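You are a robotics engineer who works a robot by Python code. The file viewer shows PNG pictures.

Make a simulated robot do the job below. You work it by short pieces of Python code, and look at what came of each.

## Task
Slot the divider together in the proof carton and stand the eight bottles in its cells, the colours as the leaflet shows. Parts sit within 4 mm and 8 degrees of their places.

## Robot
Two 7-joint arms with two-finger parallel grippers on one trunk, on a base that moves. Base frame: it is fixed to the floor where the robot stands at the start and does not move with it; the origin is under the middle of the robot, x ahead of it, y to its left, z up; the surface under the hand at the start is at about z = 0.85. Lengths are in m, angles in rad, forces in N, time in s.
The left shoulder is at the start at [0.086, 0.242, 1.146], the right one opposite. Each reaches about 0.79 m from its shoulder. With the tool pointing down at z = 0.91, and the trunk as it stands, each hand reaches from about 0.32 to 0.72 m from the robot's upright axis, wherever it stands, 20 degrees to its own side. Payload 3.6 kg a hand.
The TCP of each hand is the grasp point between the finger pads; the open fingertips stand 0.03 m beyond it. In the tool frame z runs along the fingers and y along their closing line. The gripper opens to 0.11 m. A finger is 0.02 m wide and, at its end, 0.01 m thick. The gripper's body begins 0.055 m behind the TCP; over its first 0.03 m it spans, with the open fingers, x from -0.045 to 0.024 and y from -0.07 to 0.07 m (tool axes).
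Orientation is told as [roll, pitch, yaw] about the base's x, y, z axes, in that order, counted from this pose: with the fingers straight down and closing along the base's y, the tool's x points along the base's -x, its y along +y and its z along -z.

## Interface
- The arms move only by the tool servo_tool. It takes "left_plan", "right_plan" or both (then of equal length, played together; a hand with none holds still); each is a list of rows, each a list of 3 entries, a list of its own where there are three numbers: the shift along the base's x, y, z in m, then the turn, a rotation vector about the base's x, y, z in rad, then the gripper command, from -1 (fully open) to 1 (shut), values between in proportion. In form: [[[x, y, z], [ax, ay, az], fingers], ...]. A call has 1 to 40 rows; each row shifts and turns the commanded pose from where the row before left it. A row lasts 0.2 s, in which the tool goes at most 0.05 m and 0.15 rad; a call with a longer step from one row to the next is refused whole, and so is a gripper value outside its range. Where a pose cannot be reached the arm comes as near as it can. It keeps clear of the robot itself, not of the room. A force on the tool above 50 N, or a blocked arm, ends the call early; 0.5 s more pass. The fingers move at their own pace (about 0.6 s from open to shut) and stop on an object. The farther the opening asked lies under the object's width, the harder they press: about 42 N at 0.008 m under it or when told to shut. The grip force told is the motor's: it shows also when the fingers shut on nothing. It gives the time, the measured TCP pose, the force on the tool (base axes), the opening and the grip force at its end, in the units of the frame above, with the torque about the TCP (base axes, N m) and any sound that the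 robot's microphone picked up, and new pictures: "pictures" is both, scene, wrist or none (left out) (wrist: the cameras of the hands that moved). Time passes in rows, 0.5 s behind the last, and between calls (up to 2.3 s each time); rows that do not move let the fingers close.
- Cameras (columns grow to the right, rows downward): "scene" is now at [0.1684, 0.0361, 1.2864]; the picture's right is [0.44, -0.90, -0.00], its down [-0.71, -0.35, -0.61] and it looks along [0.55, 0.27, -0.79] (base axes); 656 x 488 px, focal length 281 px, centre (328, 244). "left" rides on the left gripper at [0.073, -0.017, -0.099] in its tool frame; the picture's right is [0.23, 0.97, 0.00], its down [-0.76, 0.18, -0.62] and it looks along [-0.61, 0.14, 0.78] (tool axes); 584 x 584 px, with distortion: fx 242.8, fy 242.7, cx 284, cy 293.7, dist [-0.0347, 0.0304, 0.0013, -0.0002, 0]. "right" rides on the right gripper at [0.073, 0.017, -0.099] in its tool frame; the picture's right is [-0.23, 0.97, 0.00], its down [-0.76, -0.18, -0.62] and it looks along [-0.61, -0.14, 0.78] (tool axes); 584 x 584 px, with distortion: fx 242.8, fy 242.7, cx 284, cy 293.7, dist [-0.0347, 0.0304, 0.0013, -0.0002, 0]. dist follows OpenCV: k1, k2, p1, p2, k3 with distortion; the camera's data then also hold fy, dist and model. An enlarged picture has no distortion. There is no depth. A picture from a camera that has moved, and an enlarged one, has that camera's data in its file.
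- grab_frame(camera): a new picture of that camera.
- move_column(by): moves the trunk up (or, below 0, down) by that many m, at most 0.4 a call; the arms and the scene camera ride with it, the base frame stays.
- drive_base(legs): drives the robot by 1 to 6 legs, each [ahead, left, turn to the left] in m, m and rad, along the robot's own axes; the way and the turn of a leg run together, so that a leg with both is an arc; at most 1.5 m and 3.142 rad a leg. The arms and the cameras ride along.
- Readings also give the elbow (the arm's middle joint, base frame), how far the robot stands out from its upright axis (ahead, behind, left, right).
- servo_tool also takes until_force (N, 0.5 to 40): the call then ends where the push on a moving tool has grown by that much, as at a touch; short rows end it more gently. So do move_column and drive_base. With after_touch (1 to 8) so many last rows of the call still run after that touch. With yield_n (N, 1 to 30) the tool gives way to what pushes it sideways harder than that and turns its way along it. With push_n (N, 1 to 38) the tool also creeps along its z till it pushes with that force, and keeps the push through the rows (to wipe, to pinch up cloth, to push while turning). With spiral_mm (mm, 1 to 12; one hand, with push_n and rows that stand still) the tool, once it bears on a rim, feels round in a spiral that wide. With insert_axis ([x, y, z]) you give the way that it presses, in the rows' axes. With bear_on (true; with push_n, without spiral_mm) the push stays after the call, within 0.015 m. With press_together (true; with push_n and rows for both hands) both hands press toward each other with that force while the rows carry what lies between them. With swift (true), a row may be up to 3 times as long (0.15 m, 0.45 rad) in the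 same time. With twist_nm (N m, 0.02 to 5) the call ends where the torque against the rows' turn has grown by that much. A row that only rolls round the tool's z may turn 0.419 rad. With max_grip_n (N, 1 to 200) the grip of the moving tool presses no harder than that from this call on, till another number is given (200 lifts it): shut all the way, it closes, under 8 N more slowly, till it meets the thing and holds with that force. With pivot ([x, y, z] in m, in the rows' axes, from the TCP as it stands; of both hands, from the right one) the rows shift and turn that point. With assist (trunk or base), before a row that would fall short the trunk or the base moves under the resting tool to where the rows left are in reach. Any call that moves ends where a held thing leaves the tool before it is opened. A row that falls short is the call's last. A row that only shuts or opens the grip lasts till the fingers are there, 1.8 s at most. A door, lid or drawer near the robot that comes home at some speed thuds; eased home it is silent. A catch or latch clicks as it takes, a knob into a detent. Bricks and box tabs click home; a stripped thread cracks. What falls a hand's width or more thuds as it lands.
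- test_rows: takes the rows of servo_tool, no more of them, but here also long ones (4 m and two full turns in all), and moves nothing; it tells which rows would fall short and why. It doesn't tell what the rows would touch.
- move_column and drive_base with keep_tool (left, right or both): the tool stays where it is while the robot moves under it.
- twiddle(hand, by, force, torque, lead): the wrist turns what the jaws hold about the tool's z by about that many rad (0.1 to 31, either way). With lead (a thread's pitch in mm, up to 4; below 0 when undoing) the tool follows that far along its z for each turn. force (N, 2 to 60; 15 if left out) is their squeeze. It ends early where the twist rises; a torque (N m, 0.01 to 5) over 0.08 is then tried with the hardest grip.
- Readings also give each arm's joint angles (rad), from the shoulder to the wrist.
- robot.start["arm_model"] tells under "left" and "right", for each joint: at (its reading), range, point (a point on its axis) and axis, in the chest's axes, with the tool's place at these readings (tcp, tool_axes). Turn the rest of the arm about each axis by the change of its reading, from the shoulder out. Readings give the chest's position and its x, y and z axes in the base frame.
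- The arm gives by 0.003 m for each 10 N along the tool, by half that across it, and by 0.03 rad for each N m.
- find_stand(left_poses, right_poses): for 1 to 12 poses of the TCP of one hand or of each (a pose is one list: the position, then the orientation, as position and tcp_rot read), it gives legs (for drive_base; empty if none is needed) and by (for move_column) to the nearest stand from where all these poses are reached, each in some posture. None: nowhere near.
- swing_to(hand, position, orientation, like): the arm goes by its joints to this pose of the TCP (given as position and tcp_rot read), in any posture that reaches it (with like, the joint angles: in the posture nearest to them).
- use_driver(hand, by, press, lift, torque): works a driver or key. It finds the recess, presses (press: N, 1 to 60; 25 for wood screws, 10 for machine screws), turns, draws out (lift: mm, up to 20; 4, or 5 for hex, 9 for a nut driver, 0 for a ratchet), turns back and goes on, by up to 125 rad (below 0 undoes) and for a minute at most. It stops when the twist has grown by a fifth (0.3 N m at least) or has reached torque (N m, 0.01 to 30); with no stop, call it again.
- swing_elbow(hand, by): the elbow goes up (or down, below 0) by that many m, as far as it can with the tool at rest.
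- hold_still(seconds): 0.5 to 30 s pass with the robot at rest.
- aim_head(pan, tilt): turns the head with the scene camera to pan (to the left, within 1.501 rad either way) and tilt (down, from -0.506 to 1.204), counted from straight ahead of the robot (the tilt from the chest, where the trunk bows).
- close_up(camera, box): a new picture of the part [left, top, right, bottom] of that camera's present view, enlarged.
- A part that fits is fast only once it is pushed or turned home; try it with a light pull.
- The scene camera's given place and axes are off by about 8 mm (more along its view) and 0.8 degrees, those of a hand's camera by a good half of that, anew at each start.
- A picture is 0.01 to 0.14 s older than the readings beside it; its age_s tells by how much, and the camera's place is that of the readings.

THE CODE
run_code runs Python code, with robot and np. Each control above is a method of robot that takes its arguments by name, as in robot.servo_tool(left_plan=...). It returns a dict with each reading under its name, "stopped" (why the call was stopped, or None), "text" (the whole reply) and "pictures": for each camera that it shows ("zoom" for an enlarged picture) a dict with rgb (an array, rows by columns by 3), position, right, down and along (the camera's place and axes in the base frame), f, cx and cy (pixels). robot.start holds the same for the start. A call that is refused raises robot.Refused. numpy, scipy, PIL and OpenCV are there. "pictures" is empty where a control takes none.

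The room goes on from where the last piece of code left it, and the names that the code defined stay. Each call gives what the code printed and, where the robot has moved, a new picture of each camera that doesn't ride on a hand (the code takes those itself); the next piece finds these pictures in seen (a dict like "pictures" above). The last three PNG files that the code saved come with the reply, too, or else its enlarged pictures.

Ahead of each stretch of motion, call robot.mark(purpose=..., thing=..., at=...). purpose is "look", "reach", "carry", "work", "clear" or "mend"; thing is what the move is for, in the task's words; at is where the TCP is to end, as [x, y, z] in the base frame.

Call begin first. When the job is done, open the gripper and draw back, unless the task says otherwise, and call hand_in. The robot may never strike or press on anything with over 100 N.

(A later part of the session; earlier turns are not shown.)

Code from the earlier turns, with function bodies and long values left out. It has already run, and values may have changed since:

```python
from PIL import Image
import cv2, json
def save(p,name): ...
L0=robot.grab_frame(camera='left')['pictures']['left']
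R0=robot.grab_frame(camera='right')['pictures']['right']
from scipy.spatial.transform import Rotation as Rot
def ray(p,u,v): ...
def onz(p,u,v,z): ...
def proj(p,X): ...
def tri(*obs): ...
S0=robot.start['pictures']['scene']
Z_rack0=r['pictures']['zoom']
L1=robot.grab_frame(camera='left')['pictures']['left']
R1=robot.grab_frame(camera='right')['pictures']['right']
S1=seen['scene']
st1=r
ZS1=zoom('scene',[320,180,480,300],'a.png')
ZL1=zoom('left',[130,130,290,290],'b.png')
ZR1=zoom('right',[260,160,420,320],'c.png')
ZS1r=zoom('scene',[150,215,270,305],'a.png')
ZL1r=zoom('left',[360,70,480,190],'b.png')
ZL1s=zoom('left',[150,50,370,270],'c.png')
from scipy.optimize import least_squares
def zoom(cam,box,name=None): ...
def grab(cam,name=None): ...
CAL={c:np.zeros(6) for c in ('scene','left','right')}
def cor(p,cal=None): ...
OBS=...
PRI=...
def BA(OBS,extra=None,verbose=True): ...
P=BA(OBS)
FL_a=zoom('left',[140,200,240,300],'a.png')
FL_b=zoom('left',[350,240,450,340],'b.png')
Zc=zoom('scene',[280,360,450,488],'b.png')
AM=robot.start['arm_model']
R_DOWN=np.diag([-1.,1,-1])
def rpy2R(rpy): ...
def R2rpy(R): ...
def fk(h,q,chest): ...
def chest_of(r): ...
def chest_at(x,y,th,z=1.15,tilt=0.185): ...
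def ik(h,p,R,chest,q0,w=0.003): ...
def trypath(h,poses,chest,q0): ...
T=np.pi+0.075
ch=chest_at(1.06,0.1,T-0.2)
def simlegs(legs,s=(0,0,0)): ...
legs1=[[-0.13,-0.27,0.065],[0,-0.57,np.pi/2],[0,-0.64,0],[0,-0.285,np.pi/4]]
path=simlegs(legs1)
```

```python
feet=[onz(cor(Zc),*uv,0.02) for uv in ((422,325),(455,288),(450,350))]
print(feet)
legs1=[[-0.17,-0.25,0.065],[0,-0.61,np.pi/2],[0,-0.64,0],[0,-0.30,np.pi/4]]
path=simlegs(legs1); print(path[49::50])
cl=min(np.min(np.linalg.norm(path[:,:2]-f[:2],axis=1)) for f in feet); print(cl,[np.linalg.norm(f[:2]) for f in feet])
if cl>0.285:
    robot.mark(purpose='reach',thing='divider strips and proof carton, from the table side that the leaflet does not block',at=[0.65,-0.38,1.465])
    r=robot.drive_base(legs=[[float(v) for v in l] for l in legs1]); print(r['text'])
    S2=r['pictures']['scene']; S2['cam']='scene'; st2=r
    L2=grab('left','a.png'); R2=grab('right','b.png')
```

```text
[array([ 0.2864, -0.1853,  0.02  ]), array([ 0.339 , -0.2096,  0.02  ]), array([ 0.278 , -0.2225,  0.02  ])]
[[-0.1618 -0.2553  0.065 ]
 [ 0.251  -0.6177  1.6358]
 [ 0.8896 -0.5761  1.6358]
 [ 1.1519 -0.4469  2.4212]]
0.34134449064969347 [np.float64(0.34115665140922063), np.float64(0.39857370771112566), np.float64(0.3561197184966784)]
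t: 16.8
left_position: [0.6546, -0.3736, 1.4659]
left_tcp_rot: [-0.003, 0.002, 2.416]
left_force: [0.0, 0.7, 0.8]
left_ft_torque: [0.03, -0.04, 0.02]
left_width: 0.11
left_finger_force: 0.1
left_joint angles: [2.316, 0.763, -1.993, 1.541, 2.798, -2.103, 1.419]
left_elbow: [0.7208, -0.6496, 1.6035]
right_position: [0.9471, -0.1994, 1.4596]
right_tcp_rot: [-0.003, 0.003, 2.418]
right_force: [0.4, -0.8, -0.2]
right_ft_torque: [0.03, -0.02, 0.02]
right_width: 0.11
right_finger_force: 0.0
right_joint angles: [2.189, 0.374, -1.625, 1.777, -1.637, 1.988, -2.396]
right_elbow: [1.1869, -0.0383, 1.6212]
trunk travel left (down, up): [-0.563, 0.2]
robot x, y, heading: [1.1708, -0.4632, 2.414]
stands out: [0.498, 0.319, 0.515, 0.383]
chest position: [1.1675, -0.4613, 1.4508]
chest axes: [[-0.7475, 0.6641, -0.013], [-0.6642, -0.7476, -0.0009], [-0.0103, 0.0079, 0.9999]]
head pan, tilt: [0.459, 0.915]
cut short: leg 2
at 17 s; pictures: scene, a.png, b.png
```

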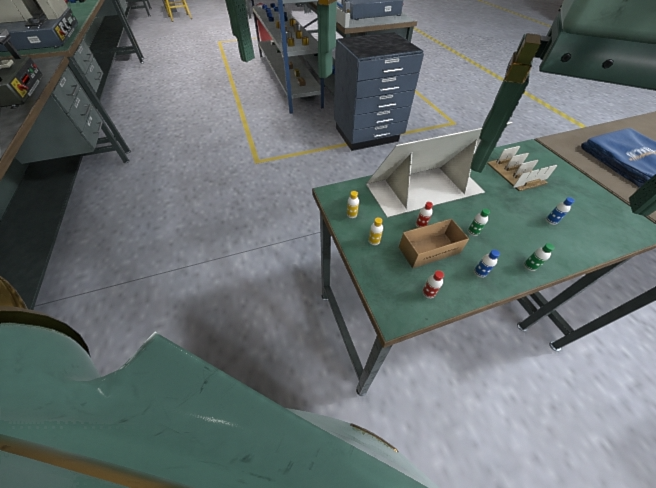

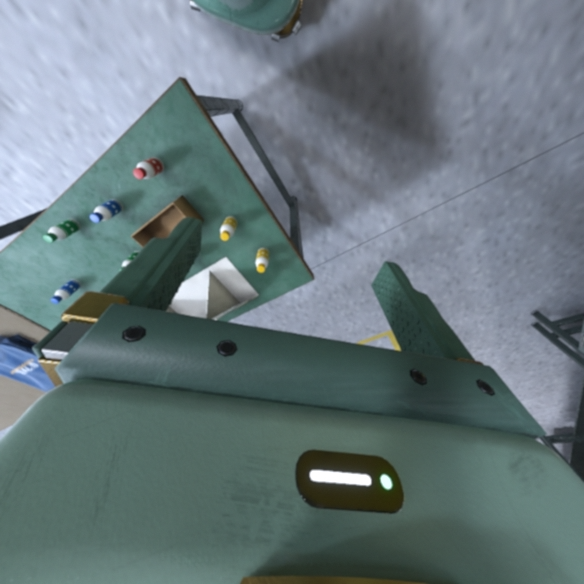

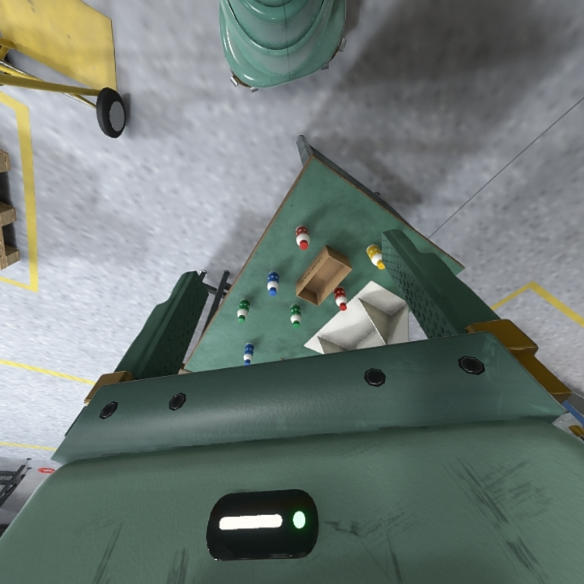

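```python
print(st2['stopped'],[k for k in st2])
ZS2=zoom('scene',[385,190,515,305],'a.png')
ZR2=zoom('right',[230,210,390,370],'b.png')
ZS2r=zoom('scene',[470,120,590,230],'c.png')
for p in (ZS2,ZR2,ZS2r):
    print({n:np.round(proj(cor(p),X)[0]).tolist() for n,X in P.items() if np.all((proj(cor(p),X)>0)&(proj(cor(p),X)<656))})
print(onz(cor(S2),387,341,.85),onz(cor(S2),312,189,.85),onz(cor(R2),125,120,0.1),onz(cor(S2),362,393,0),onz(cor(S2),522,328,0))
```

```text
None ['stopped', 'text', 't', 'left_position', 'left_tcp_rot', 'left_force', 'left_ft_torque', 'left_width', 'left_finger_force', 'left_joint angles', 'left_elbow', 'right_position', 'right_tcp_rot', 'right_force', 'right_ft_torque', 'right_width', 'right_finger_force', 'right_joint angles', 'right_elbow', 'trunk travel left (down, up)', 'robot x, y, heading', 'stands out', 'chest position', 'chest axes', 'head pan, tilt', 'cut short', 'pictures']
{'NL': [341.0, 125.0], 'NR': [134.0, 188.0], 'FL': [417.0, 207.0], 'FR': [201.0, 277.0], 'redN': [246.0, 61.0], 'greenN': [487.0, 91.0], 'blueM': [528.0, 272.0], 'redF': [291.0, 375.0], 'yelF': [30.0, 133.0], 'tabFR': [60.0, 646.0]}
{'NL': [314.0, 352.0], 'NR': [436.0, 215.0], 'FL': [236.0, 317.0], 'FR': [352.0, 171.0], 'redN': [406.0, 361.0], 'greenN': [236.0, 424.0], 'blueM': [148.0, 305.0], 'greenF': [36.0, 405.0], 'redF': [255.0, 127.0], 'yelF': [545.0, 206.0], 'blueL': [63.0, 566.0], 'TR': [642.0, 484.0], 'BR': [647.0, 348.0], 'rk1': [245.0, 636.0], 'rk2': [300.0, 587.0], 's2L': [216.0, 655.0], 's3L': [184.0, 644.0], 'lL': [135.0, 649.0], 's1R': [279.0, 640.0], 's2R': [247.0, 629.0], 's3R': [215.0, 617.0], 'lR': [199.0, 588.0]}
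{'FL': [66.0, 527.0], 'greenN': [140.0, 406.0], 'blueM': [182.0, 595.0], 'greenF': [426.0, 564.0], 'blueL': [510.0, 349.0], 'TL': [254.0, 11.0], 'rk1': [260.0, 161.0], 'rk2': [144.0, 191.0], 's1L': [286.0, 118.0], 's2L': [326.0, 147.0], 's3L': [368.0, 179.0], 'lL': [452.0, 202.0], 's1R': [220.0, 133.0], 's2R': [259.0, 163.0], 's3R': [299.0, 196.0], 'lR': [303.0, 240.0]}
[ 0.8697 -0.2097  0.85  ] [ 0.2336 -0.2596  0.85  ] [1.5988 0.2486 0.1   ] [ 0.8441 -0.1811  0.    ] [0.7715 0.8342 0.    ]
at 17 s; pictures: a.png, b.png, c.png
```

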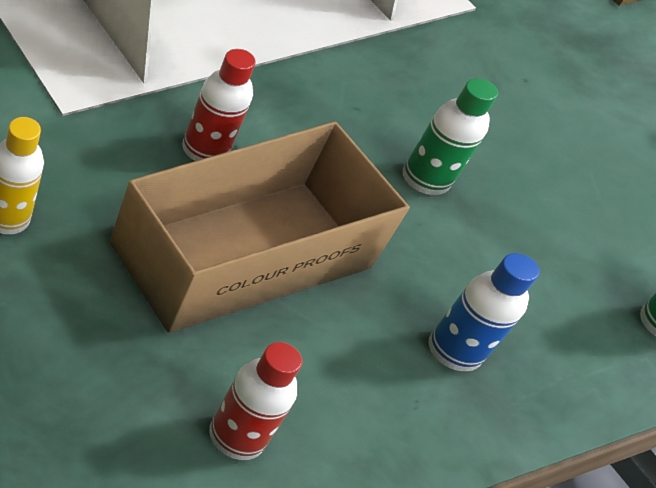

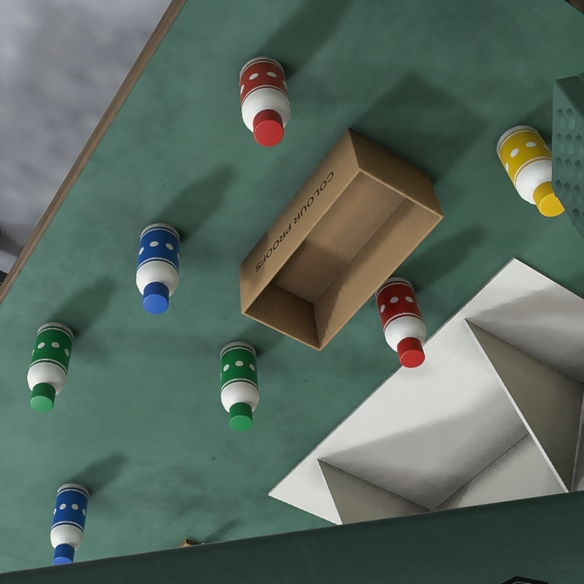

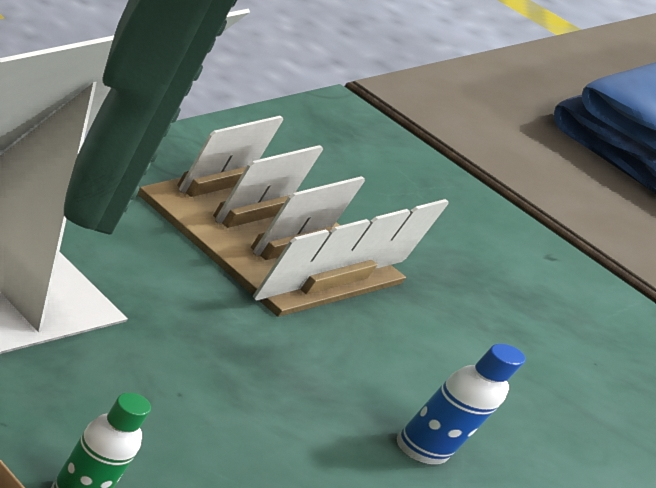

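```python
def arcleg(s,g):
    th=(g[2]-s[2]+np.pi)%(2*np.pi)-np.pi; a=-(s[2]+th/2); d=np.array(g[:2])-s[:2]
    k=1 if abs(th)<1e-6 else (th/2)/np.sin(th/2)
    return [float(k*(d[0]*np.cos(a)-d[1]*np.sin(a))),float(k*(d[0]*np.sin(a)+d[1]*np.cos(a))),float(th)]
s=np.array(st2['robot x, y, heading']); leg=arcleg(s,[1.042,0.33,T+0.5]); pth=simlegs([leg],s); print(leg,pth[9::10])
robot.mark(purpose='reach',thing='divider strips and proof carton',at=[0.725,0.185,1.46])
r=robot.drive_base(legs=[leg]); print(r['text'])
robot.mark(purpose='look',thing='divider strips and proof carton',at=r['right_position'])
r=robot.aim_head(pan=-0.40,tilt=0.72); st3=r
S3=r['pictures']['scene']; S3['cam']='scene'
L3=grab('left','a.png'); R3=grab('right','b.png')
```

```text
[0.20293035395600453, -0.8391558703386228, 1.3025926535897927] [[ 1.2315 -0.3021  2.6745]
 [ 1.2486 -0.1307  2.935 ]
 [ 1.221   0.0392  3.1956]
 [ 1.1505  0.1964  3.4561]
 [ 1.042   0.33    3.7166]]
t: 22.0
left_position: [0.8178, -0.1387, 1.4653]
left_tcp_rot: [-0.003, 0.003, -2.557]
left_force: [0.1, -0.6, -0.3]
left_ft_torque: [-0.03, -0.02, -0.01]
left_width: 0.11
left_finger_force: 0.1
left_joint angles: [2.316, 0.763, -1.993, 1.543, 2.798, -2.103, 1.419]
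left_elbow: [1.1074, -0.1447, 1.605]
right_position: [0.7244, 0.1881, 1.4595]
right_tcp_rot: [0.0, 0.005, -2.553]
right_force: [0.4, 0.6, -0.2]
right_ft_torque: [0.0, -0.01, 0.0]
right_width: 0.11
right_finger_force: 0.0
right_joint angles: [2.189, 0.374, -1.625, 1.777, -1.637, 1.988, -2.396]
right_elbow: [0.6312, 0.4593, 1.6178]
trunk travel left (down, up): [-0.563, 0.2]
robot x, y, heading: [1.0405, 0.3379, -2.555]
stands out: [0.498, 0.323, 0.513, 0.385]
chest position: [1.0342, 0.334, 1.4497]
chest axes: [[-0.8334, -0.5525, -0.013], [0.5526, -0.8335, 0.0005], [-0.0111, -0.0068, 0.9999]]
head pan, tilt: [0.459, 0.915]
cut short: leg 1
at 24 s; pictures: scene, a.png, b.png
```

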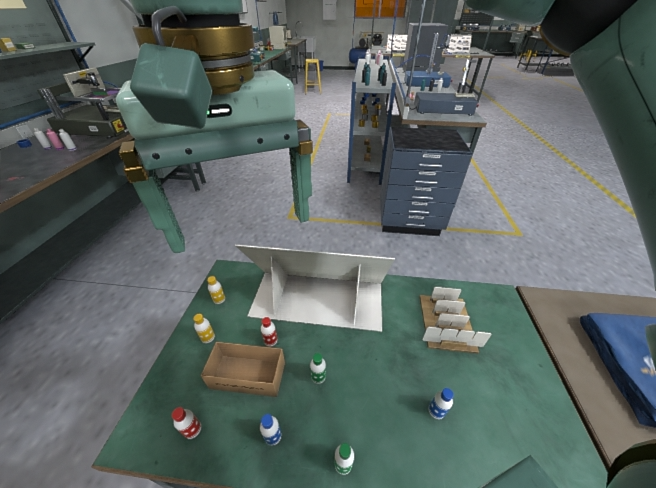

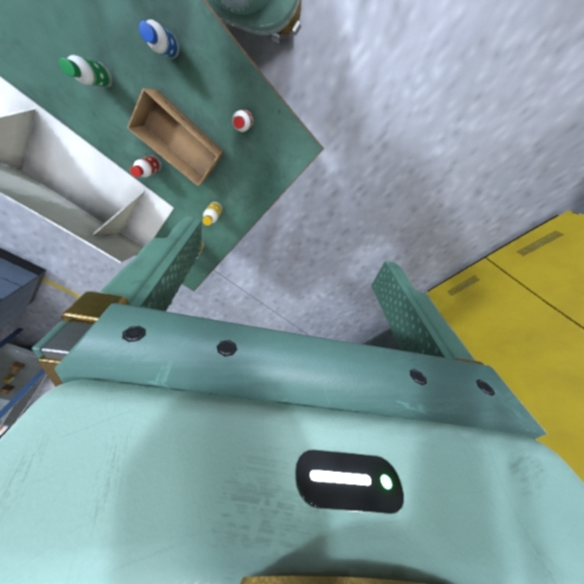

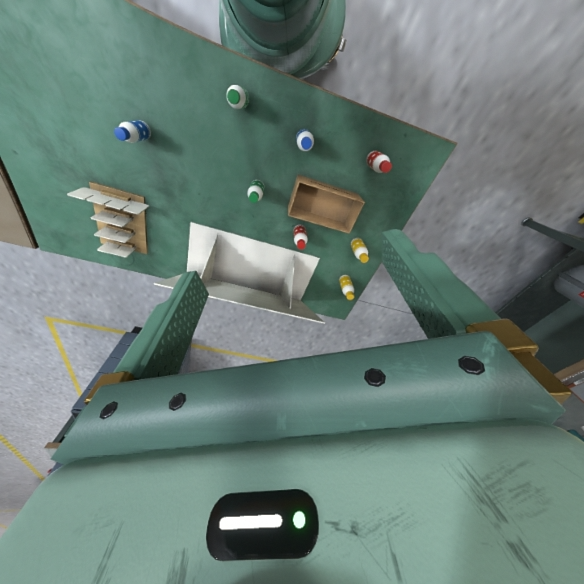

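```python
def zat(cam,base,X,w,name=None):
    u,v=proj(cor(base),X)[0]; H,W=base['rgb'].shape[:2]; h=w*H/W
    l=np.clip(u-w/2,0,W-w); t=np.clip(v-h/2,0,H-h)
    return zoom(cam,[l,t,l+w,t+h],name)
CART=np.array([0.632,0.044,0.9])
ZS3c=zat('scene',S3,CART,110,'a.png'); ZR3c=zat('right',R3,CART,98,'b.png'); ZL3c=zat('left',L3,CART,110,'c.png')
ZS3r=zat('scene',S3,[.39,.59,.89],110); ZR3r=zat('right',R3,[.38,.59,.89],100)
ZS3w=zoom('scene',[150,270,440,486]); ZR3w=zoom('right',[200,80,420,300]); ZL3w=zoom('left',[50,10,270,230])
```

```text
at 24 s; pictures: a.png, b.png, c.png
```

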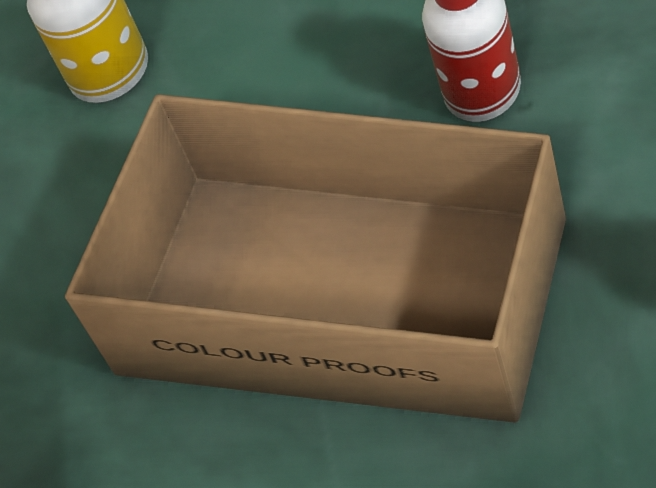

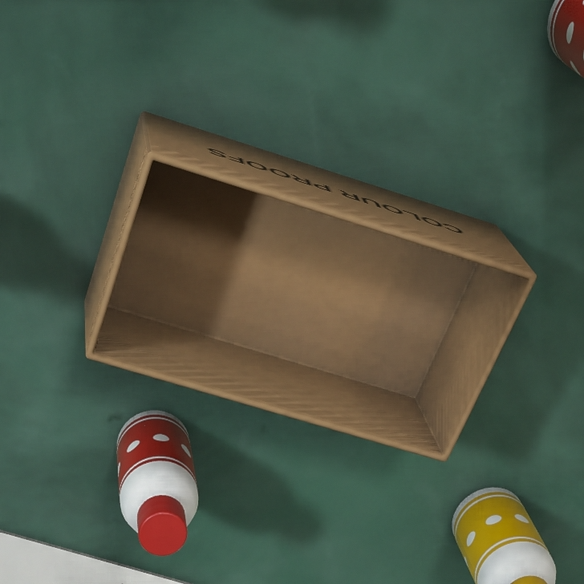

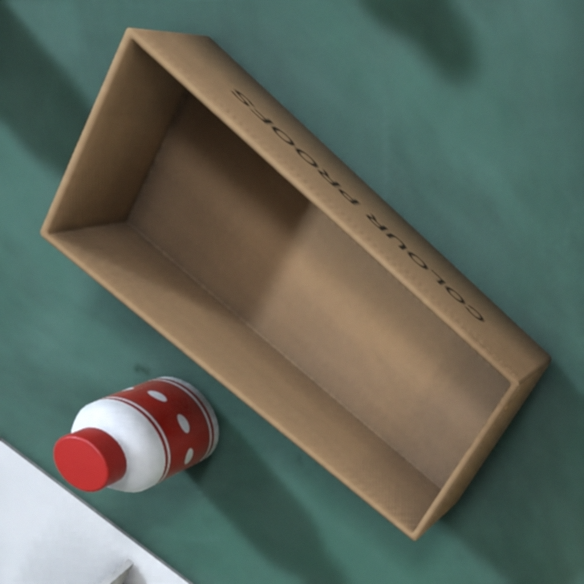

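```python
save(ZS3r,'d.png'); save(ZR3r,'e.png'); save(ZR3w,'f.png')
```

```text
at 24 s; pictures: d.png, e.png, f.png
```

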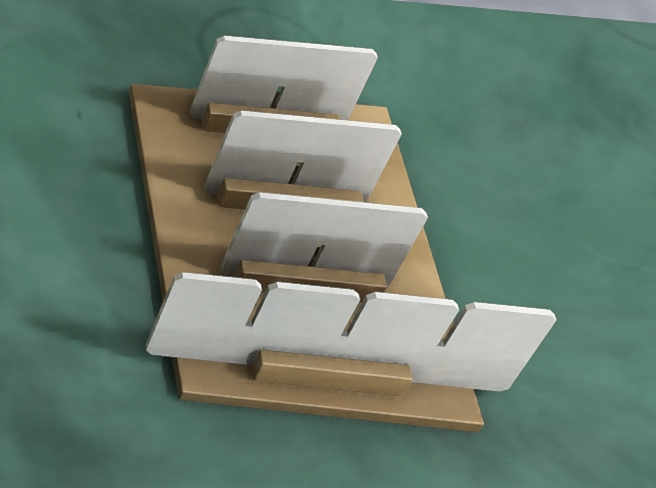

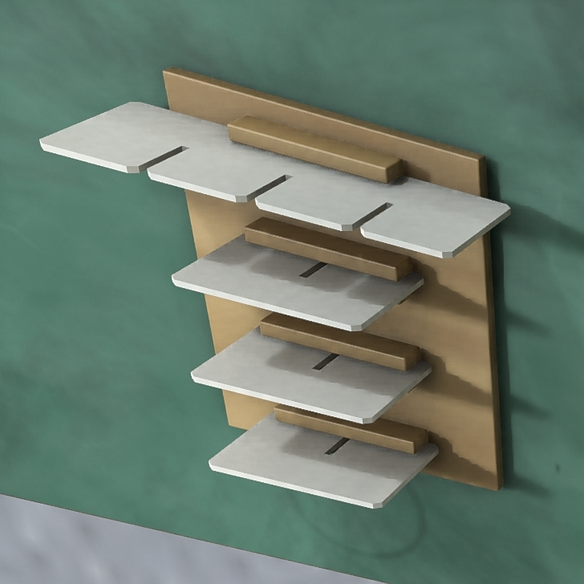

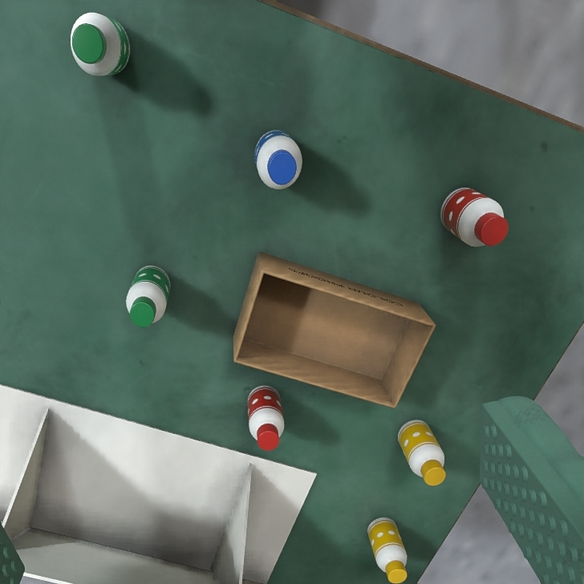

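```python
robot.mark(purpose='reach',thing='long divider strip',at=[0.7244,0.1881,1.16])
r=robot.move_column(by=-0.3); print(r['text']); st4=r
S4=grab('scene'); R4=grab('right','c.png'); L4=grab('left')
ZS4c=zat('scene',S4,CART,150,'a.png'); ZS4r=zat('scene',S4,[.39,.59,.89],130,'b.png')
```

```text
t: 27.8
left_position: [0.8188, -0.1395, 1.1662]
left_tcp_rot: [-0.001, 0.005, -2.557]
left_force: [-0.7, 0.1, -0.6]
left_ft_torque: [-0.03, 0.0, -0.01]
left_width: 0.11
left_finger_force: 0.1
left_joint angles: [2.611, 0.887, -2.014, 1.801, 2.848, -2.108, 1.553]
left_elbow: [1.1015, -0.182, 1.305]
right_position: [0.7239, 0.1877, 1.161]
right_tcp_rot: [0.0, 0.003, -2.553]
right_force: [0.6, -0.4, 0.6]
right_ft_torque: [-0.01, -0.01, -0.02]
right_width: 0.11
right_finger_force: 0.0
right_joint angles: [2.346, 0.403, -1.491, 1.967, -1.609, 2.005, -2.199]
right_elbow: [0.5775, 0.4348, 1.3158]
trunk travel left (down, up): [-0.263, 0.5]
robot x, y, heading: [1.0406, 0.3378, -2.555]
stands out: [0.5, 0.323, 0.542, 0.394]
chest position: [0.9848, 0.2979, 1.1498]
chest axes: [[-0.8194, -0.5433, -0.1829], [0.5526, -0.8334, -0.0001], [-0.1524, -0.1011, 0.9831]]
head pan, tilt: [-0.4, 0.719]
at 28 s; pictures: scene, c.png, a.png, b.png
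```

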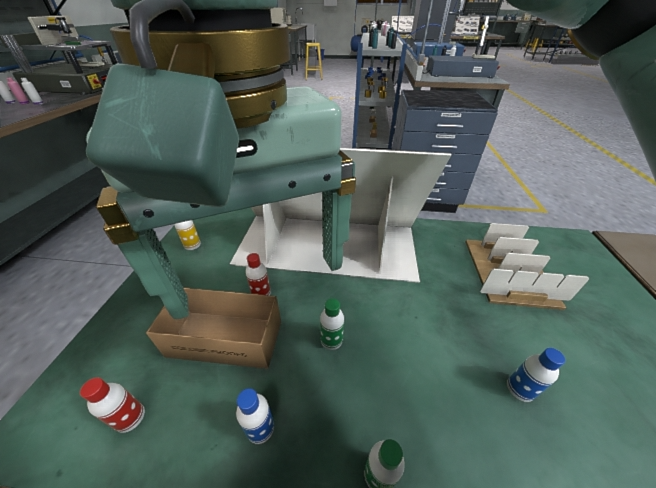

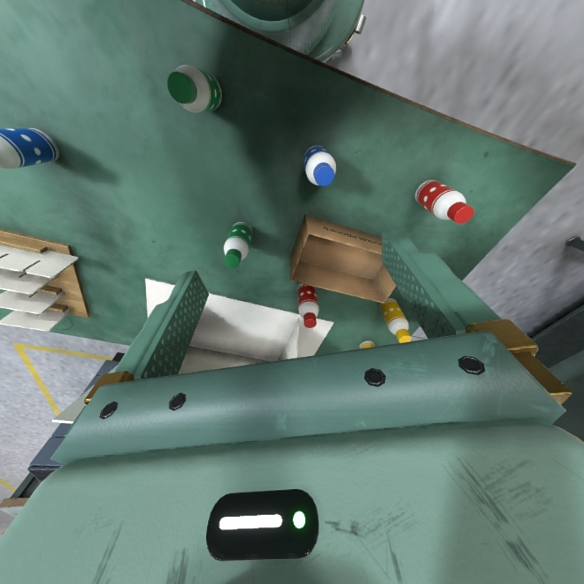

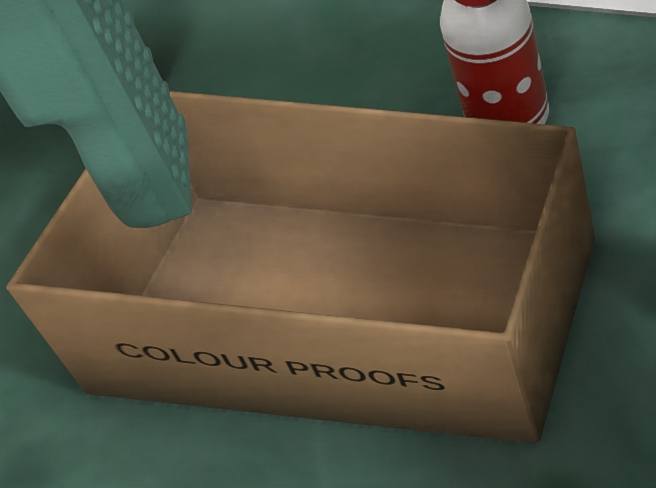

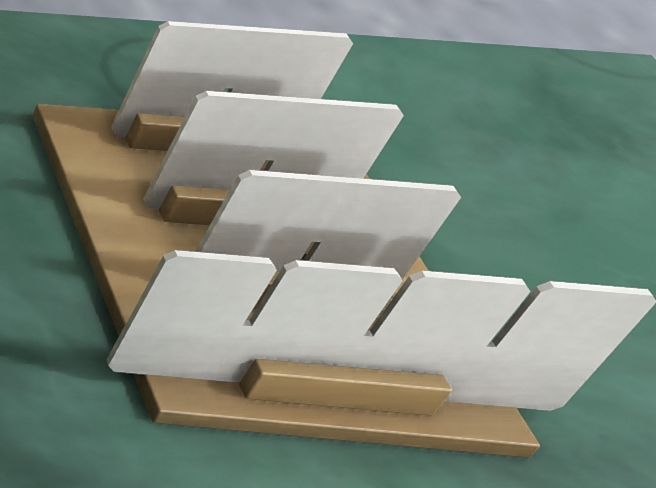

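```python
ZR4w=zoom('right',[210,135,430,355],'a.png'); ZR4r=zoom('right',[0,225,110,335],'b.png'); save(L4,'c.png')
```

```text
at 28 s; pictures: a.png, b.png, c.png
```

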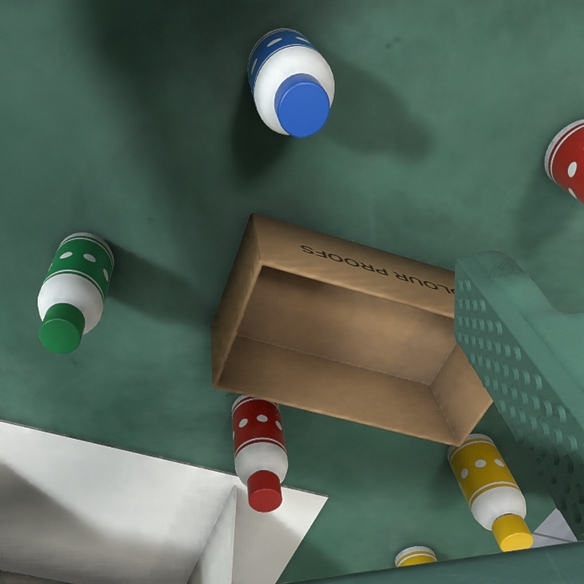

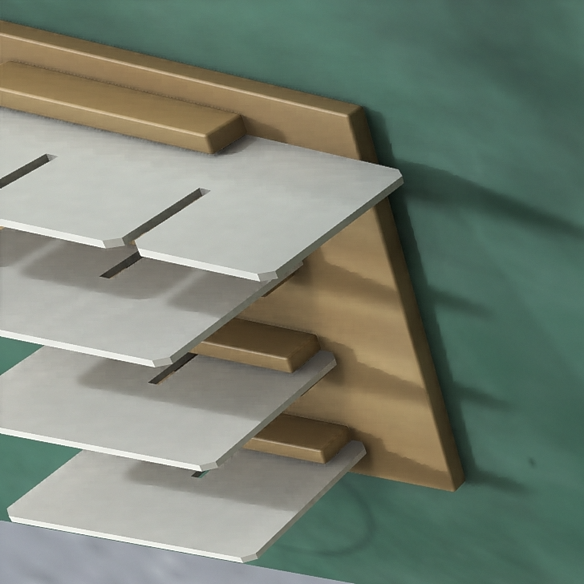

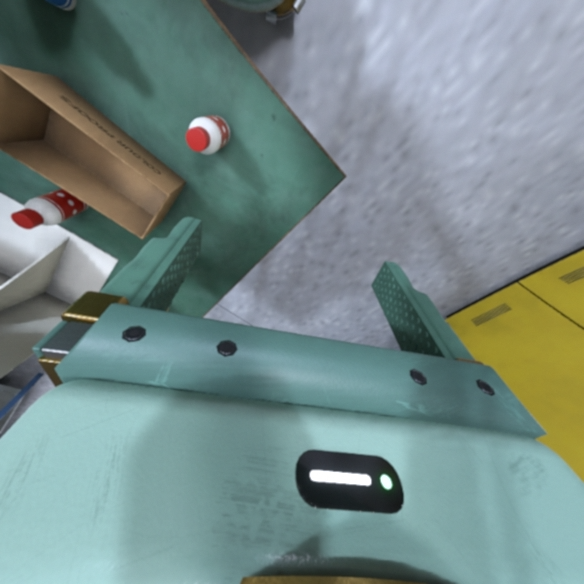

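```python
save(ZS3w,'d.png'); save(ZL3w,'e.png')
FR_a=zoom('right',[140,250,240,350]); FR_b=zoom('right',[350,210,450,310])
Image.fromarray(np.hstack([FR_a['rgb'],FR_b['rgb']])).save('f.png')
```

```text
at 28 s; pictures: d.png, e.png, f.png
```

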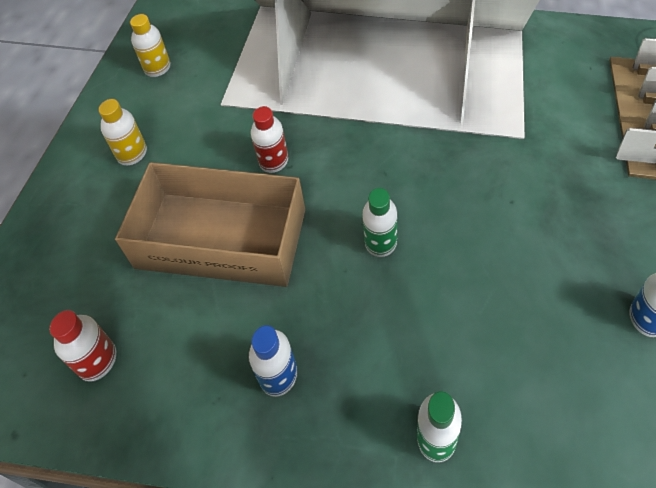

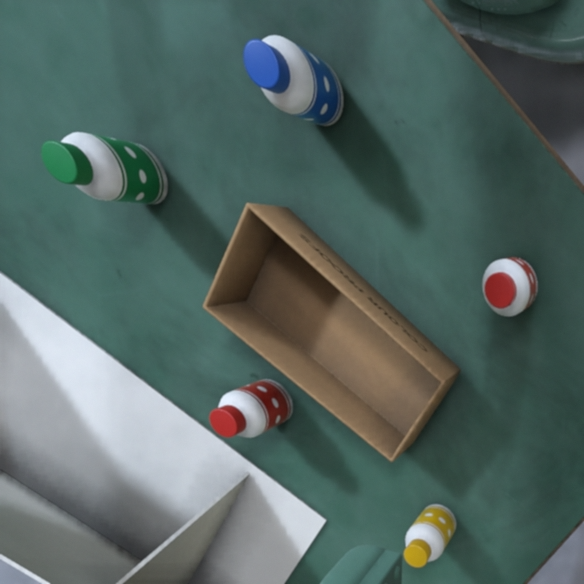

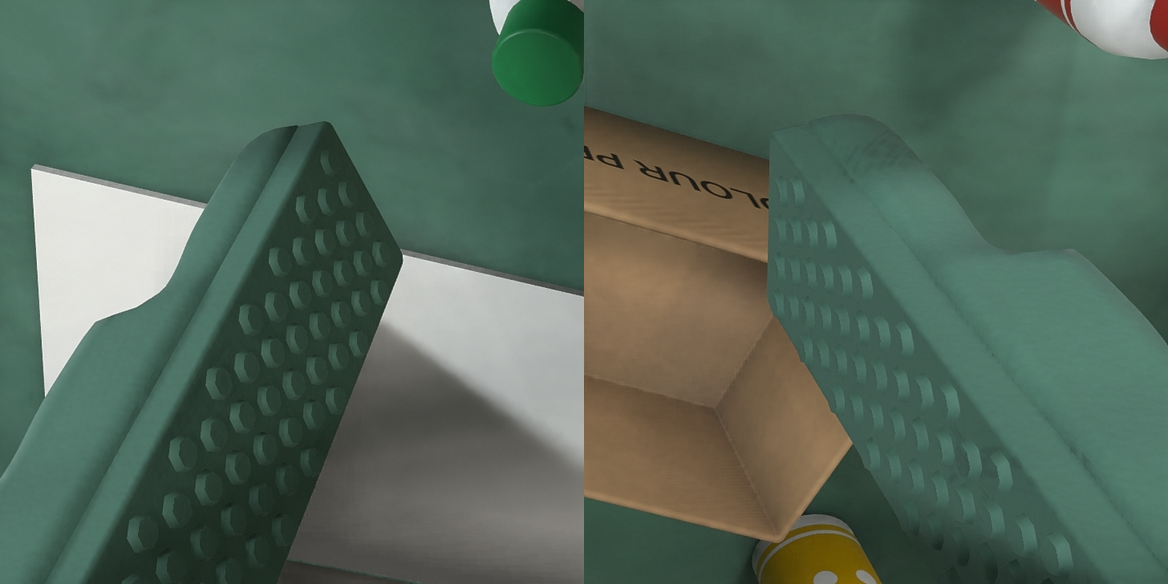

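```python
def add(n,*o): OBS.setdefault(n,[]).extend(o)
add('NL',(ZS2,336,123),(ZR2,320,350),(ZS3c,549,136),(ZR3c,86,357),(ZL3c,41,233),(ZS4c,574,127),(ZR4w,213,386))
add('NR',(ZS2,131,181),(ZR2,444,216),(ZS3c,157,95),(ZR3c,446,461),(ZL3c,415,540),(ZR4w,460,447),(L4,143,239))
add('FL',(ZS2,410,207),(ZR2,241,314),(ZS3c,499,347),(ZR3c,149,153),(ZL3c,128,27),(ZS4c,510,339),(ZR4w,260,261))
add('FR',(ZS2,194,273),(ZR2,359,166),(ZS3c,66,296),(ZR3c,537,276),(ZL3c,518,382),(ZS4c,7,287))
add('redN',(ZS2,240,57),(ZR2,412,358),(ZR3c,163,533),(ZL3c,81,463),(ZS3w,262,113),(ZR4w,265,499),(S4,253,256),(L4,25,219))
add('greenN',(ZS2,482,89),(ZR2,241,422),(ZR3w,142,314),(ZL3w,58,162),(ZS3w,379,196),(ZR4w,59,336),(S4,332,303))
add('blueM',(ZS2,521,267),(ZR2,155,304),(ZR3w,282,166),(ZL3w,262,64),(ZS3w,264,336),(ZR4w,303,109),(S4,247,398))
add('greenF',(ZR2,42,403),(ZR3w,87,43),(ZS3w,442,405),(S4,391,452),(R4,180,87))
add('redF',(ZS2,283,357),(ZR2,269,133),(ZR3w,494,232),(ZL3w,499,291),(ZS3w,63,320),(S4,93,386),(R4,463,214),(L4,197,140))
add('yelF',(ZS2,24,127),(ZR3w,434,476),(ZL3w,415,556),(ZS3w,108,105),(ZR4w,517,541))
add('yelN',(ZR3w,397,576),(ZS3w,139,19))
add('blueL',(ZS2r,507,356),(S4,555,355),(R3,120,133),(S3,448,392))
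add('sb1',(ZS3r,249,326),(ZS4r,248,325),(ZR3r,389,203),(ZR4r,206,189),(ZS2r,312,262))
add('sb2',(ZS3r,345,336),(ZS4r,369,336),(ZR3r,288,175),(ZR4r,53,155),(ZS2r,353,250))
add('sb3',(ZS3r,442,346),(ZS4r,492,347),(ZR3r,184,146),(ZS2r,392,240))
add('lR',(ZS3r,183,275),(ZS4r,176,254),(ZR3r,441,255),(ZR4r,258,277))
add('lL',(ZS3r,549,312),(ZS4r,647,293),(ZR3r,42,148))
add('s3R',(ZS3r,259,196),(ZS4r,253,174),(ZR3r,349,328),(ZR4r,154,363))
add('s3L',(ZS3r,421,211),(ZS4r,454,188),(ZR3r,174,283))
add('s2R',(ZS3r,241,114),(ZS4r,209,94),(ZR3r,361,421),(ZR4r,201,468))
add('s2L',(ZS3r,395,128),(ZS4r,397,107),(ZR3r,193,379))
add('s1R',(ZS3r,225,39),(ZS4r,170,24),(ZR3r,371,505),(ZR4r,243,559))
add('s1L',(ZS3r,372,51),(ZS4r,346,36),(ZR3r,211,467),(ZR4r,10,519))
add('flNR',(ZS3c,197,178),(ZR3c,416,398),(ZS4c,197,198),(ZR4w,430,386),(ZR2,407,197))
add('flNL',(ZS2,305,183),(ZL3c,128,220),(ZR2,314,303),(L4,44,138))
add('botFL',(ZS3c,520,421),(ZR3c,143,111),(ZS4c,539,443),(ZR4w,253,212),(ZL3c,208,35))
add('stR',(ZS3w,221,104),(ZR3w,317,473),(ZL3w,326,520),(ZR4w,328,497),(ZS2,63,113),(ZR2,514,258),(S4,230,264))
add('stL',(ZS3w,525,137),(FR_a,32,167),(ZS2,476,9),(ZR2,268,495),(S4,420,281),(ZS2r,127,319))
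add('tabFR',(S3,93,466),(R3,457,143),(L3,324,149),(L4,346,176),(R4,577,163),(S2,387,342))
TOOLCAM={'left':dict(position=np.array([0.073,-0.017,-0.099]),right=[0.23,0.97,0],down=[-.76,.18,-.62],along=[-.61,.14,.78]),
         'right':dict(position=np.array([0.073,0.017,-0.099]),right=[-0.23,0.97,0],down=[-.76,-.18,-.62],along=[-.61,-.14,.78])}
def pose(r,h): return np.array(r[h+'_position']),rpy2R(r[h+'_tcp_rot'])
for h,prs in (('left',[(L0,robot.start),(L1,st1),(L2,st2),(L3,st3),(L4,st4)]),('right',[(R0,robot.start),(R1,st1),(R2,st2),(R3,st3),(R4,st4)])):
    A=[]
    for p,r_ in prs:
        t,R=pose(r_,h); A.append([R.T@(p['position']-t),R.T@p['right'],R.T@p['down'],R.T@p['along']])
    A=np.array(A); print(h,A.mean(0),A.std(0).max(1))
    for i,k in enumerate(('position','right','down','along')): TOOLCAM[h][k]=A.mean(0)[i]
def intool(p):
    q=dict(p); q.update(TOOLCAM[p['cam']]); return q
FING=[(FR_a,331,122,1,-1),(FR_a,404,256,-1,-1),(FR_b,187,131,1,1),(FR_b,184,296,-1,1),(FL_a,361,120,1,-1),(FL_a,357,290,-1,-1),(FL_b,203,125,1,1),(FL_b,123,265,-1,1)]
def shotkey(p): return (p['cam'],)+tuple(np.round(p['position'],4))+tuple(np.round(p['along'],3))
STAND={}
for p in (S0,S1,L0,L1,R0,R1): STAND[shotkey(p)]=0
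for p in (S2,L2,R2): STAND[shotkey(p)]=1
def move_pic(q,dt,dR,c=None):
    q=dict(q); c=q['position'] if c is None else c
    q['position']=c+dR@(q['position']-c)+dt
    for k in ('right','down','along'): q[k]=dR@q[k]
    return q
SHOT={}
def BA2(OBS,verbose=False,nst=2):
    names=list(OBS); cams=list(CAL); pics={}; shots=[]
    X0=np.array([tri(*[(cor(p),u,v) for p,u,v in OBS[n]])[0] for n in names])
    for i,n in enumerate(names):
        for p,u,v in OBS[n]:
            if shotkey(p) not in shots: shots.append(shotkey(p))
            e=pics.setdefault(id(p),[p,[],[],shots.index(shotkey(p))]); e[1].append(i); e[2].append((u,v))
    ns=len(shots); o1=21; o2=o1+3*nst; o3=o2+6*ns
    x0=np.concatenate([np.concatenate([CAL[c] for c in cams]),[.01,.055,.03],np.zeros(3*nst+6*ns),X0.ravel()])
    def res(x,rep=False):
        cal={c:x[6*i:6*i+6] for i,c in enumerate(cams)}; fg=x[18:21]; sts=x[o1:o2].reshape(-1,3); sh=x[o2:o3].reshape(-1,6); X=x[o3:].reshape(-1,3); out=[]
        for p,idx,uv,si in pics.values():
            q=move_pic(cor(p,cal),sh[si,:3],Rot.from_rotvec(sh[si,3:]).as_matrix())
            if shots[si] in STAND:
                s=sts[STAND[shots[si]]]; q=move_pic(q,np.array([s[0],s[1],0]),Rot.from_rotvec([0,0,s[2]]).as_matrix(),np.array([.6,.1,0]))
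            e=proj(q,X[idx])-np.array(uv); out.append(e.ravel()/np.hypot(.6,p['f']*.0006))
            if rep and np.abs(e).max()>2: print(p['cam'],round(p['f']),{names[i]:tuple(np.round(k,1).tolist()) for i,k in zip(idx,e) if np.abs(k).max()>2})
        for p,u,v,sx,sy in FING:
            e=proj(cor(intool(p),cal),fg*[sx,sy,1])[0]-[u,v]; out.append(e/3)
            if rep: print('fing',e)
        for c in cams: out.append(cal[c]/PRI[c])
        out+= [(fg-[.01,.055,.03])/[.001,.001,.001],(sts/[.01,.01,.01]).ravel(),(sh/([.0005]*3+[.0015]*3)).ravel()]
        D=dict(zip(names,X))
        for grp in (['NL','NR','FL','FR'],['redN','redF','greenN','greenF','blueM','blueL','yelN','yelF'],['lL','lR','s1L','s1R','s2L','s2R','s3L','s3R']):
            z=np.array([D[g][2] for g in grp]); out.append((z-z.mean())/.0003)
        return np.concatenate(out)
    s=least_squares(res,x0,loss='soft_l1',x_scale=0.01,max_nfev=30)
    if verbose: res(s.x,True)
    sd=np.sqrt(np.diag(np.linalg.inv(s.jac.T@s.jac)))
    for i,c in enumerate(cams): CAL[c]=s.x[6*i:6*i+6]; print(c,CAL[c],sd[6*i:6*i+6])
    print('finger',s.x[18:21],'stands',s.x[o1:o2])
    for k,v in zip(shots,s.x[o2:o3].reshape(-1,6)): SHOT[k]=v
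    P=dict(zip(names,s.x[o3:].reshape(-1,3)))
    for n,d in zip(names,sd[o3:].reshape(-1,3)): print(n,P[n],d)
    return P
def cs(p):
    q=cor(p); v=SHOT.get(shotkey(p))
    return q if v is None else move_pic(q,v[:3],Rot.from_rotvec(v[3:]).as_matrix())
import time; t0=time.time(); P=BA2(OBS,True); print(time.time()-t0)
for k,v in SHOT.items(): print(k[0],k[1:4],v)
```

```text
left [[ 0.0731 -0.0174 -0.0981]
 [ 0.2276  0.9738 -0.0007]
 [-0.7607  0.1774 -0.6244]
 [-0.6079  0.1426  0.7811]] [0.0009 0.0013 0.0014 0.0009]
right [[ 0.0732  0.0172 -0.0983]
 [-0.2289  0.9735 -0.0002]
 [-0.7609 -0.179  -0.6237]
 [-0.6072 -0.1426  0.7817]] [0.0016 0.0015 0.0013 0.0016]
scene 1142 {'redN': (-0.2, 2.8)}
scene 1672 {'FL': (-2.5, -2.5), 'flNR': (5.1, 0.9), 'botFL': (-2.7, -0.4)}
right 1422 {'flNR': (-5.7, -12.4)}
scene 1224 {'flNR': (-0.3, -8.2)}
scene 635 {'blueM': (0.3, 2.3)}
right 637 {'blueM': (0.5, 2.7)}
scene 281 {'tabFR': (-2.2, 0.4)}
left 638 {'blueL': (0.9, 2.1)}
scene 1246 {'blueL': (0.4, -2.2)}
scene 1523 {'rk2': (1.1, 3.2)}
scene 1142 {'s2R': (3.5, 0.4)}
right 1275 {'s1L': (2.3, -0.3)}
fing [-0.5609 -0.2198]
fing [0.3346 0.04  ]
fing [ 0.6976 -0.518 ]
fing [0.8599 0.9752]
fing [0.4454 0.7196]
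fing [-0.2334  1.358 ]
fing [-1.2865  0.021 ]
fing [-0.5075 -2.9113]
scene [ 0.0016 -0.0021  0.005   0.0111  0.0063  0.0012] [0.0008 0.0011 0.0018 0.0013 0.0014 0.0014]
left [-0.0059  0.0026 -0.0027  0.0003 -0.0007 -0.0074] [0.0003 0.0007 0.0019 0.0017 0.0016 0.0015]
right [-0.0016 -0.0039 -0.0016 -0.0002 -0.0045 -0.0006] [0.0003 0.0007 0.0019 0.0013 0.0015 0.0014]
finger [0.0095 0.0563 0.0299] stands [-0.0009  0.0007 -0.0009 -0.0005 -0.0012  0.0006]
NL [0.5795 0.1272 0.9228] [0.0012 0.0007 0.0022]
NR [ 0.5925 -0.0506  0.9231] [0.0012 0.0008 0.0022]
FL [0.6693 0.1338 0.9233] [0.0011 0.0007 0.0022]
FR [ 0.6825 -0.044   0.9234] [0.0011 0.0008 0.0022]
redN [0.5235 0.0674 0.952 ] [0.0012 0.0008 0.0021]
greenN [0.6006 0.2266 0.9521] [0.0012 0.0007 0.0021]
blueM [0.7516 0.1514 0.952 ] [0.001  0.0007 0.0021]
greenF [0.7738 0.3174 0.952 ] [0.0011 0.0007 0.0022]
redF [ 0.7723 -0.0365  0.952 ] [0.001  0.0008 0.0021]
yelF [ 0.5473 -0.1189  0.952 ] [0.0013 0.0009 0.0022]
yelN [ 0.4094 -0.1514  0.952 ] [0.0015 0.0012 0.0022]
blueL [0.6288 0.527  0.9519] [0.0015 0.001  0.0022]
TL [0.3911 0.3857 1.1154] [0.0015 0.0011 0.0021]
TR [ 0.4154 -0.0346  1.1157] [0.0014 0.001  0.0021]
BR [ 0.263  -0.0416  0.8642] [0.0017 0.0014 0.0049]
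rk1 [0.2654 0.6487 0.8569] [0.0017 0.0015 0.0024]
rk2 [0.2743 0.5098 0.8552] [0.0016 0.0013 0.0024]
s1L [0.2871 0.6191 0.9238] [0.0017 0.0012 0.0022]
s2L [0.3371 0.622  0.9237] [0.0016 0.0012 0.0022]
s3L [0.3872 0.625  0.9238] [0.0016 0.0011 0.0022]
lL [0.4346 0.6718 0.9237] [0.0016 0.0011 0.0022]
s1R [0.2919 0.5432 0.9235] [0.0016 0.0011 0.0022]
s2R [0.3422 0.5463 0.9238] [0.0016 0.0011 0.0022]
s3R [0.3923 0.5492 0.9236] [0.0015 0.001  0.0022]
lR [0.4451 0.5083 0.9238] [0.0014 0.001  0.0022]
tabFR [ 0.8749 -0.2151  0.8461] [0.0012 0.0012 0.0025]
tabNR [ 0.2278 -0.2545  0.8466] [0.0018 0.0026 0.0051]
sb1 [0.4436 0.5467 0.8897] [0.0016 0.0012 0.0023]
sb2 [0.4413 0.5906 0.8902] [0.0017 0.0013 0.0023]
sb3 [0.4386 0.6348 0.8902] [0.0018 0.0014 0.0024]
flNR [ 0.6066 -0.0328  0.8796] [0.0014 0.0012 0.0027]
flNL [0.5845 0.1233 0.8569] [0.0016 0.0012 0.003 ]
botFL [0.6693 0.1335 0.8488] [0.0011 0.0007 0.0024]
stR [ 0.4569 -0.0323  0.8524] [0.0014 0.001  0.0024]
stL [0.4319 0.3892 0.8506] [0.0017 0.0011 0.0025]
9.435317754745483
scene (np.float64(0.0893), np.float64(0.0361), np.float64(1.59)) [ 0.0001 -0.0001  0.0001  0.0001 -0.0006 -0.0008]
left (np.float64(0.3752), np.float64(0.2576), np.float64(1.564)) [ 0.0001  0.0004 -0.0003  0.0006 -0.0004 -0.0008]
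right (np.float64(0.2733), np.float64(-0.0324), np.float64(1.5587)) [-0.0001 -0.0002  0.0001 -0.0005 -0.0002  0.001 ]
scene (np.float64(1.0807), np.float64(-0.4327), np.float64(1.59)) [-0.     -0.0002 -0.0001 -0.0006 -0.0007  0.0005]
right (np.float64(0.9908), np.float64(-0.2593), np.float64(1.5586)) [ 0.      0.0002  0.0001  0.0007 -0.     -0.0003]
scene (np.float64(0.9359), np.float64(0.3097), np.float64(1.607)) [ 0.0004 -0.0003  0.0003  0.0003  0.0007  0.0005]
right (np.float64(0.7968), np.float64(0.2149), np.float64(1.5591)) [-0.0002 -0.0003 -0.0002 -0.0011  0.0003  0.0003]
left (np.float64(0.8702), np.float64(-0.0851), np.float64(1.5642)) [ 0.0002  0.     -0.0001  0.0002 -0.001  -0.0003]
scene (np.float64(0.8701), np.float64(0.2661), np.float64(1.3041)) [-0.0001 -0.0001 -0.0002 -0.0005  0.0002  0.0004]
right (np.float64(0.7954), np.float64(0.2129), np.float64(1.2589)) [-0.0001  0.0008  0.0001  0.0001 -0.0005 -0.0015]
left (np.float64(0.376), np.float64(0.2576), np.float64(1.263)) [-0.0003  0.      0.0007  0.0004  0.0005  0.0005]
left (np.float64(0.8711), np.float64(-0.0847), np.float64(1.2642)) [-0.0002  0.0001  0.0002  0.0003  0.0015  0.0008]
right (np.float64(0.2727), np.float64(-0.033), np.float64(1.2595)) [-0.0002  0.0002 -0.0004 -0.0006  0.0015 -0.0001]
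scene (np.float64(0.1684), np.float64(0.0361), np.float64(1.2864)) [ 0.0006 -0.0003 -0.0001 -0.0007  0.0001 -0.0007]
at 28 s; pictures: none, as the robot has not moved
```

```python
ST=st4; GR={'left':-1.,'right':-1.}
def g_of(w): return float(np.clip(1-2*w/0.11,-1,1))
def rounded(pts,rad):
    pts=[np.array(p,float) for p in pts]; out=[pts[0]]
    for i in range(1,len(pts)-1):
        a,b,c=pts[i-1:i+2]; ri=rad[i-1] if hasattr(rad,'__len__') else rad
        r1,r2=ri if hasattr(ri,'__len__') else (ri,ri)
        la,lc=np.linalg.norm(a-b),np.linalg.norm(c-b)
        p0=b+(a-b)/la*min(r1,la*(1 if i==1 else .5)); p2=b+(c-b)/lc*min(r2,lc*(1 if i==len(pts)-2 else .5))
        out+=[(1-t)**2*p0+2*t*(1-t)*b+t*t*p2 for t in np.linspace(0,1,15)]
    out.append(pts[-1]); out=np.array(out)
    s=np.r_[0,np.cumsum(np.linalg.norm(np.diff(out,axis=0),axis=1)+1e-12)]
    return out,s
def plan(h,wps,Rg=None,g=None,rad=0.06,step=0.042,rstep=0.135,rspan=(0,1),gspan=(0,.6),start=None,n=None):
    p0,R0_=start or pose(ST,h); pts,s=rounded([p0]+list(wps),rad); L=s[-1]
    rv=np.zeros(3) if Rg is None else Rot.from_matrix(Rg@R0_.T).as_rotvec(); g0=GR[h]; g=g0 if g is None else g
    def make(N):
        t=np.linspace(0,1,N+1); tm=(np.arange(N)+.5); v=np.minimum(1,np.minimum(tm,N-tm)/2.2+.1); u=np.r_[0,np.cumsum(v)]/v.sum()
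        X=np.stack([np.interp(u*L,s,pts[:,k]) for k in range(3)],1)
        a=np.clip((u-rspan[0])/(rspan[1]-rspan[0]),0,1); gg=g0+(g-g0)*np.clip((u-gspan[0])/(gspan[1]-gspan[0]),0,1)
        return X,a,gg
    N=n or 1
    while True:
        X,a,gg=make(N)
        if np.linalg.norm(np.diff(X,axis=0),axis=1).max()<=step and np.diff(a).max()*np.linalg.norm(rv)<=rstep: break
        N+=1
    return [[(X[i+1]-X[i]).tolist(),(rv*(a[i+1]-a[i])).tolist(),float(gg[i+1])] for i in range(N)]
def show(h):
    print(h,'t',ST['t'],'pos',ST[h+'_position'],'rot',ST[h+'_tcp_rot'],'F',ST[h+'_force'],'w',ST[h+'_width'],'gf',ST[h+'_finger_force'],'q',ST[h+'_joint angles'],'elb',ST[h+'_elbow'],'stopped',ST['stopped'])
BASEKEYS=set(st4.keys())
def run(h,rows,**kw):
    global ST
    ST=robot.servo_tool(**{h+'_plan':rows},**kw); GR[h]=rows[-1][2]; show(h)
    ex={k:v for k,v in ST.items() if k not in BASEKEYS}
    if ex: print(ex)
    return ST
def test(h,rows): 
    t=robot.test_rows(**{h+'_plan':rows}); print(len(rows),'rows:',t['text']); return t
def Ryaw(y): return rpy2R([0,0,y])
Z3=[0.,0.,0.]
d=P['lL']-P['lR']; RACKYAW=np.arctan2(d[1],d[0]); print(RACKYAW)
LC=(P['lL']+P['lR'])/2
tgt=[LC[0],LC[1],0.972]
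rows=plan('right',[[0.56,0.50,1.08],[LC[0],LC[1],1.02],tgt],Ryaw(RACKYAW),g_of(0.026),rspan=(0,.92))
t=test('right',rows)
print({k:v for k,v in t.items() if k!='text'})
```

```text
1.6350120647279023
19 rows: every row is in reach
{'stopped': None, 'every row is in reach': '', 'pictures': {}}
at 28 s; pictures: scene
```

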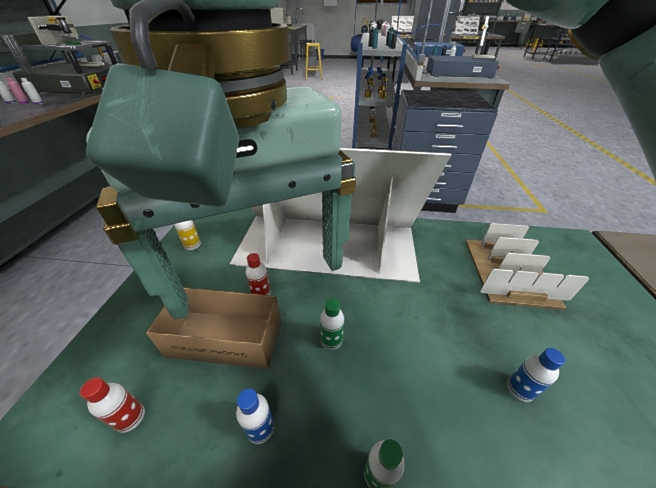

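```python
robot.mark(purpose='reach',thing='long divider strip',at=[float(LC[0]),float(LC[1]),0.934])
run('right',rows); st5=ST
R5=grab('right','a.png'); S5=grab('scene')
ZR5=zoom('right',[130,30,450,350],'b.png'); ZS5r=zat('scene',S5,[.44,.59,.92],130,'c.png'); ZS5c=zat('scene',S5,CART,150)
print({n:np.round(proj(cor(ZR5),P[n])[0]).tolist() for n in ('lL','lR','s3R','s3L','s2R','s2L','sb1','sb2')})
```

```text
right t 32.2 pos [0.4417, 0.5887, 0.9732] rot [-0.003, -0.001, 1.629] F [-0.4, 0.1, -0.1] w 0.0248 gf 0.1 q [2.37, 1.73, -2.049, 1.854, -2.358, 2.138, -1.641] elb [0.6714, 0.7587, 1.1205] stopped None
{"right joints allow a turn about the tool's z of": [4.712, -1.396]}
{'lL': [329.0, 548.0], 'lR': [225.0, 133.0], 's3R': [425.0, 263.0], 's3L': [432.0, 459.0], 's2R': [602.0, 221.0], 's2L': [562.0, 436.0], 'sb1': [264.0, 260.0], 'sb2': [288.0, 367.0]}
at 32 s; pictures: scene, a.png, b.png, c.png
```

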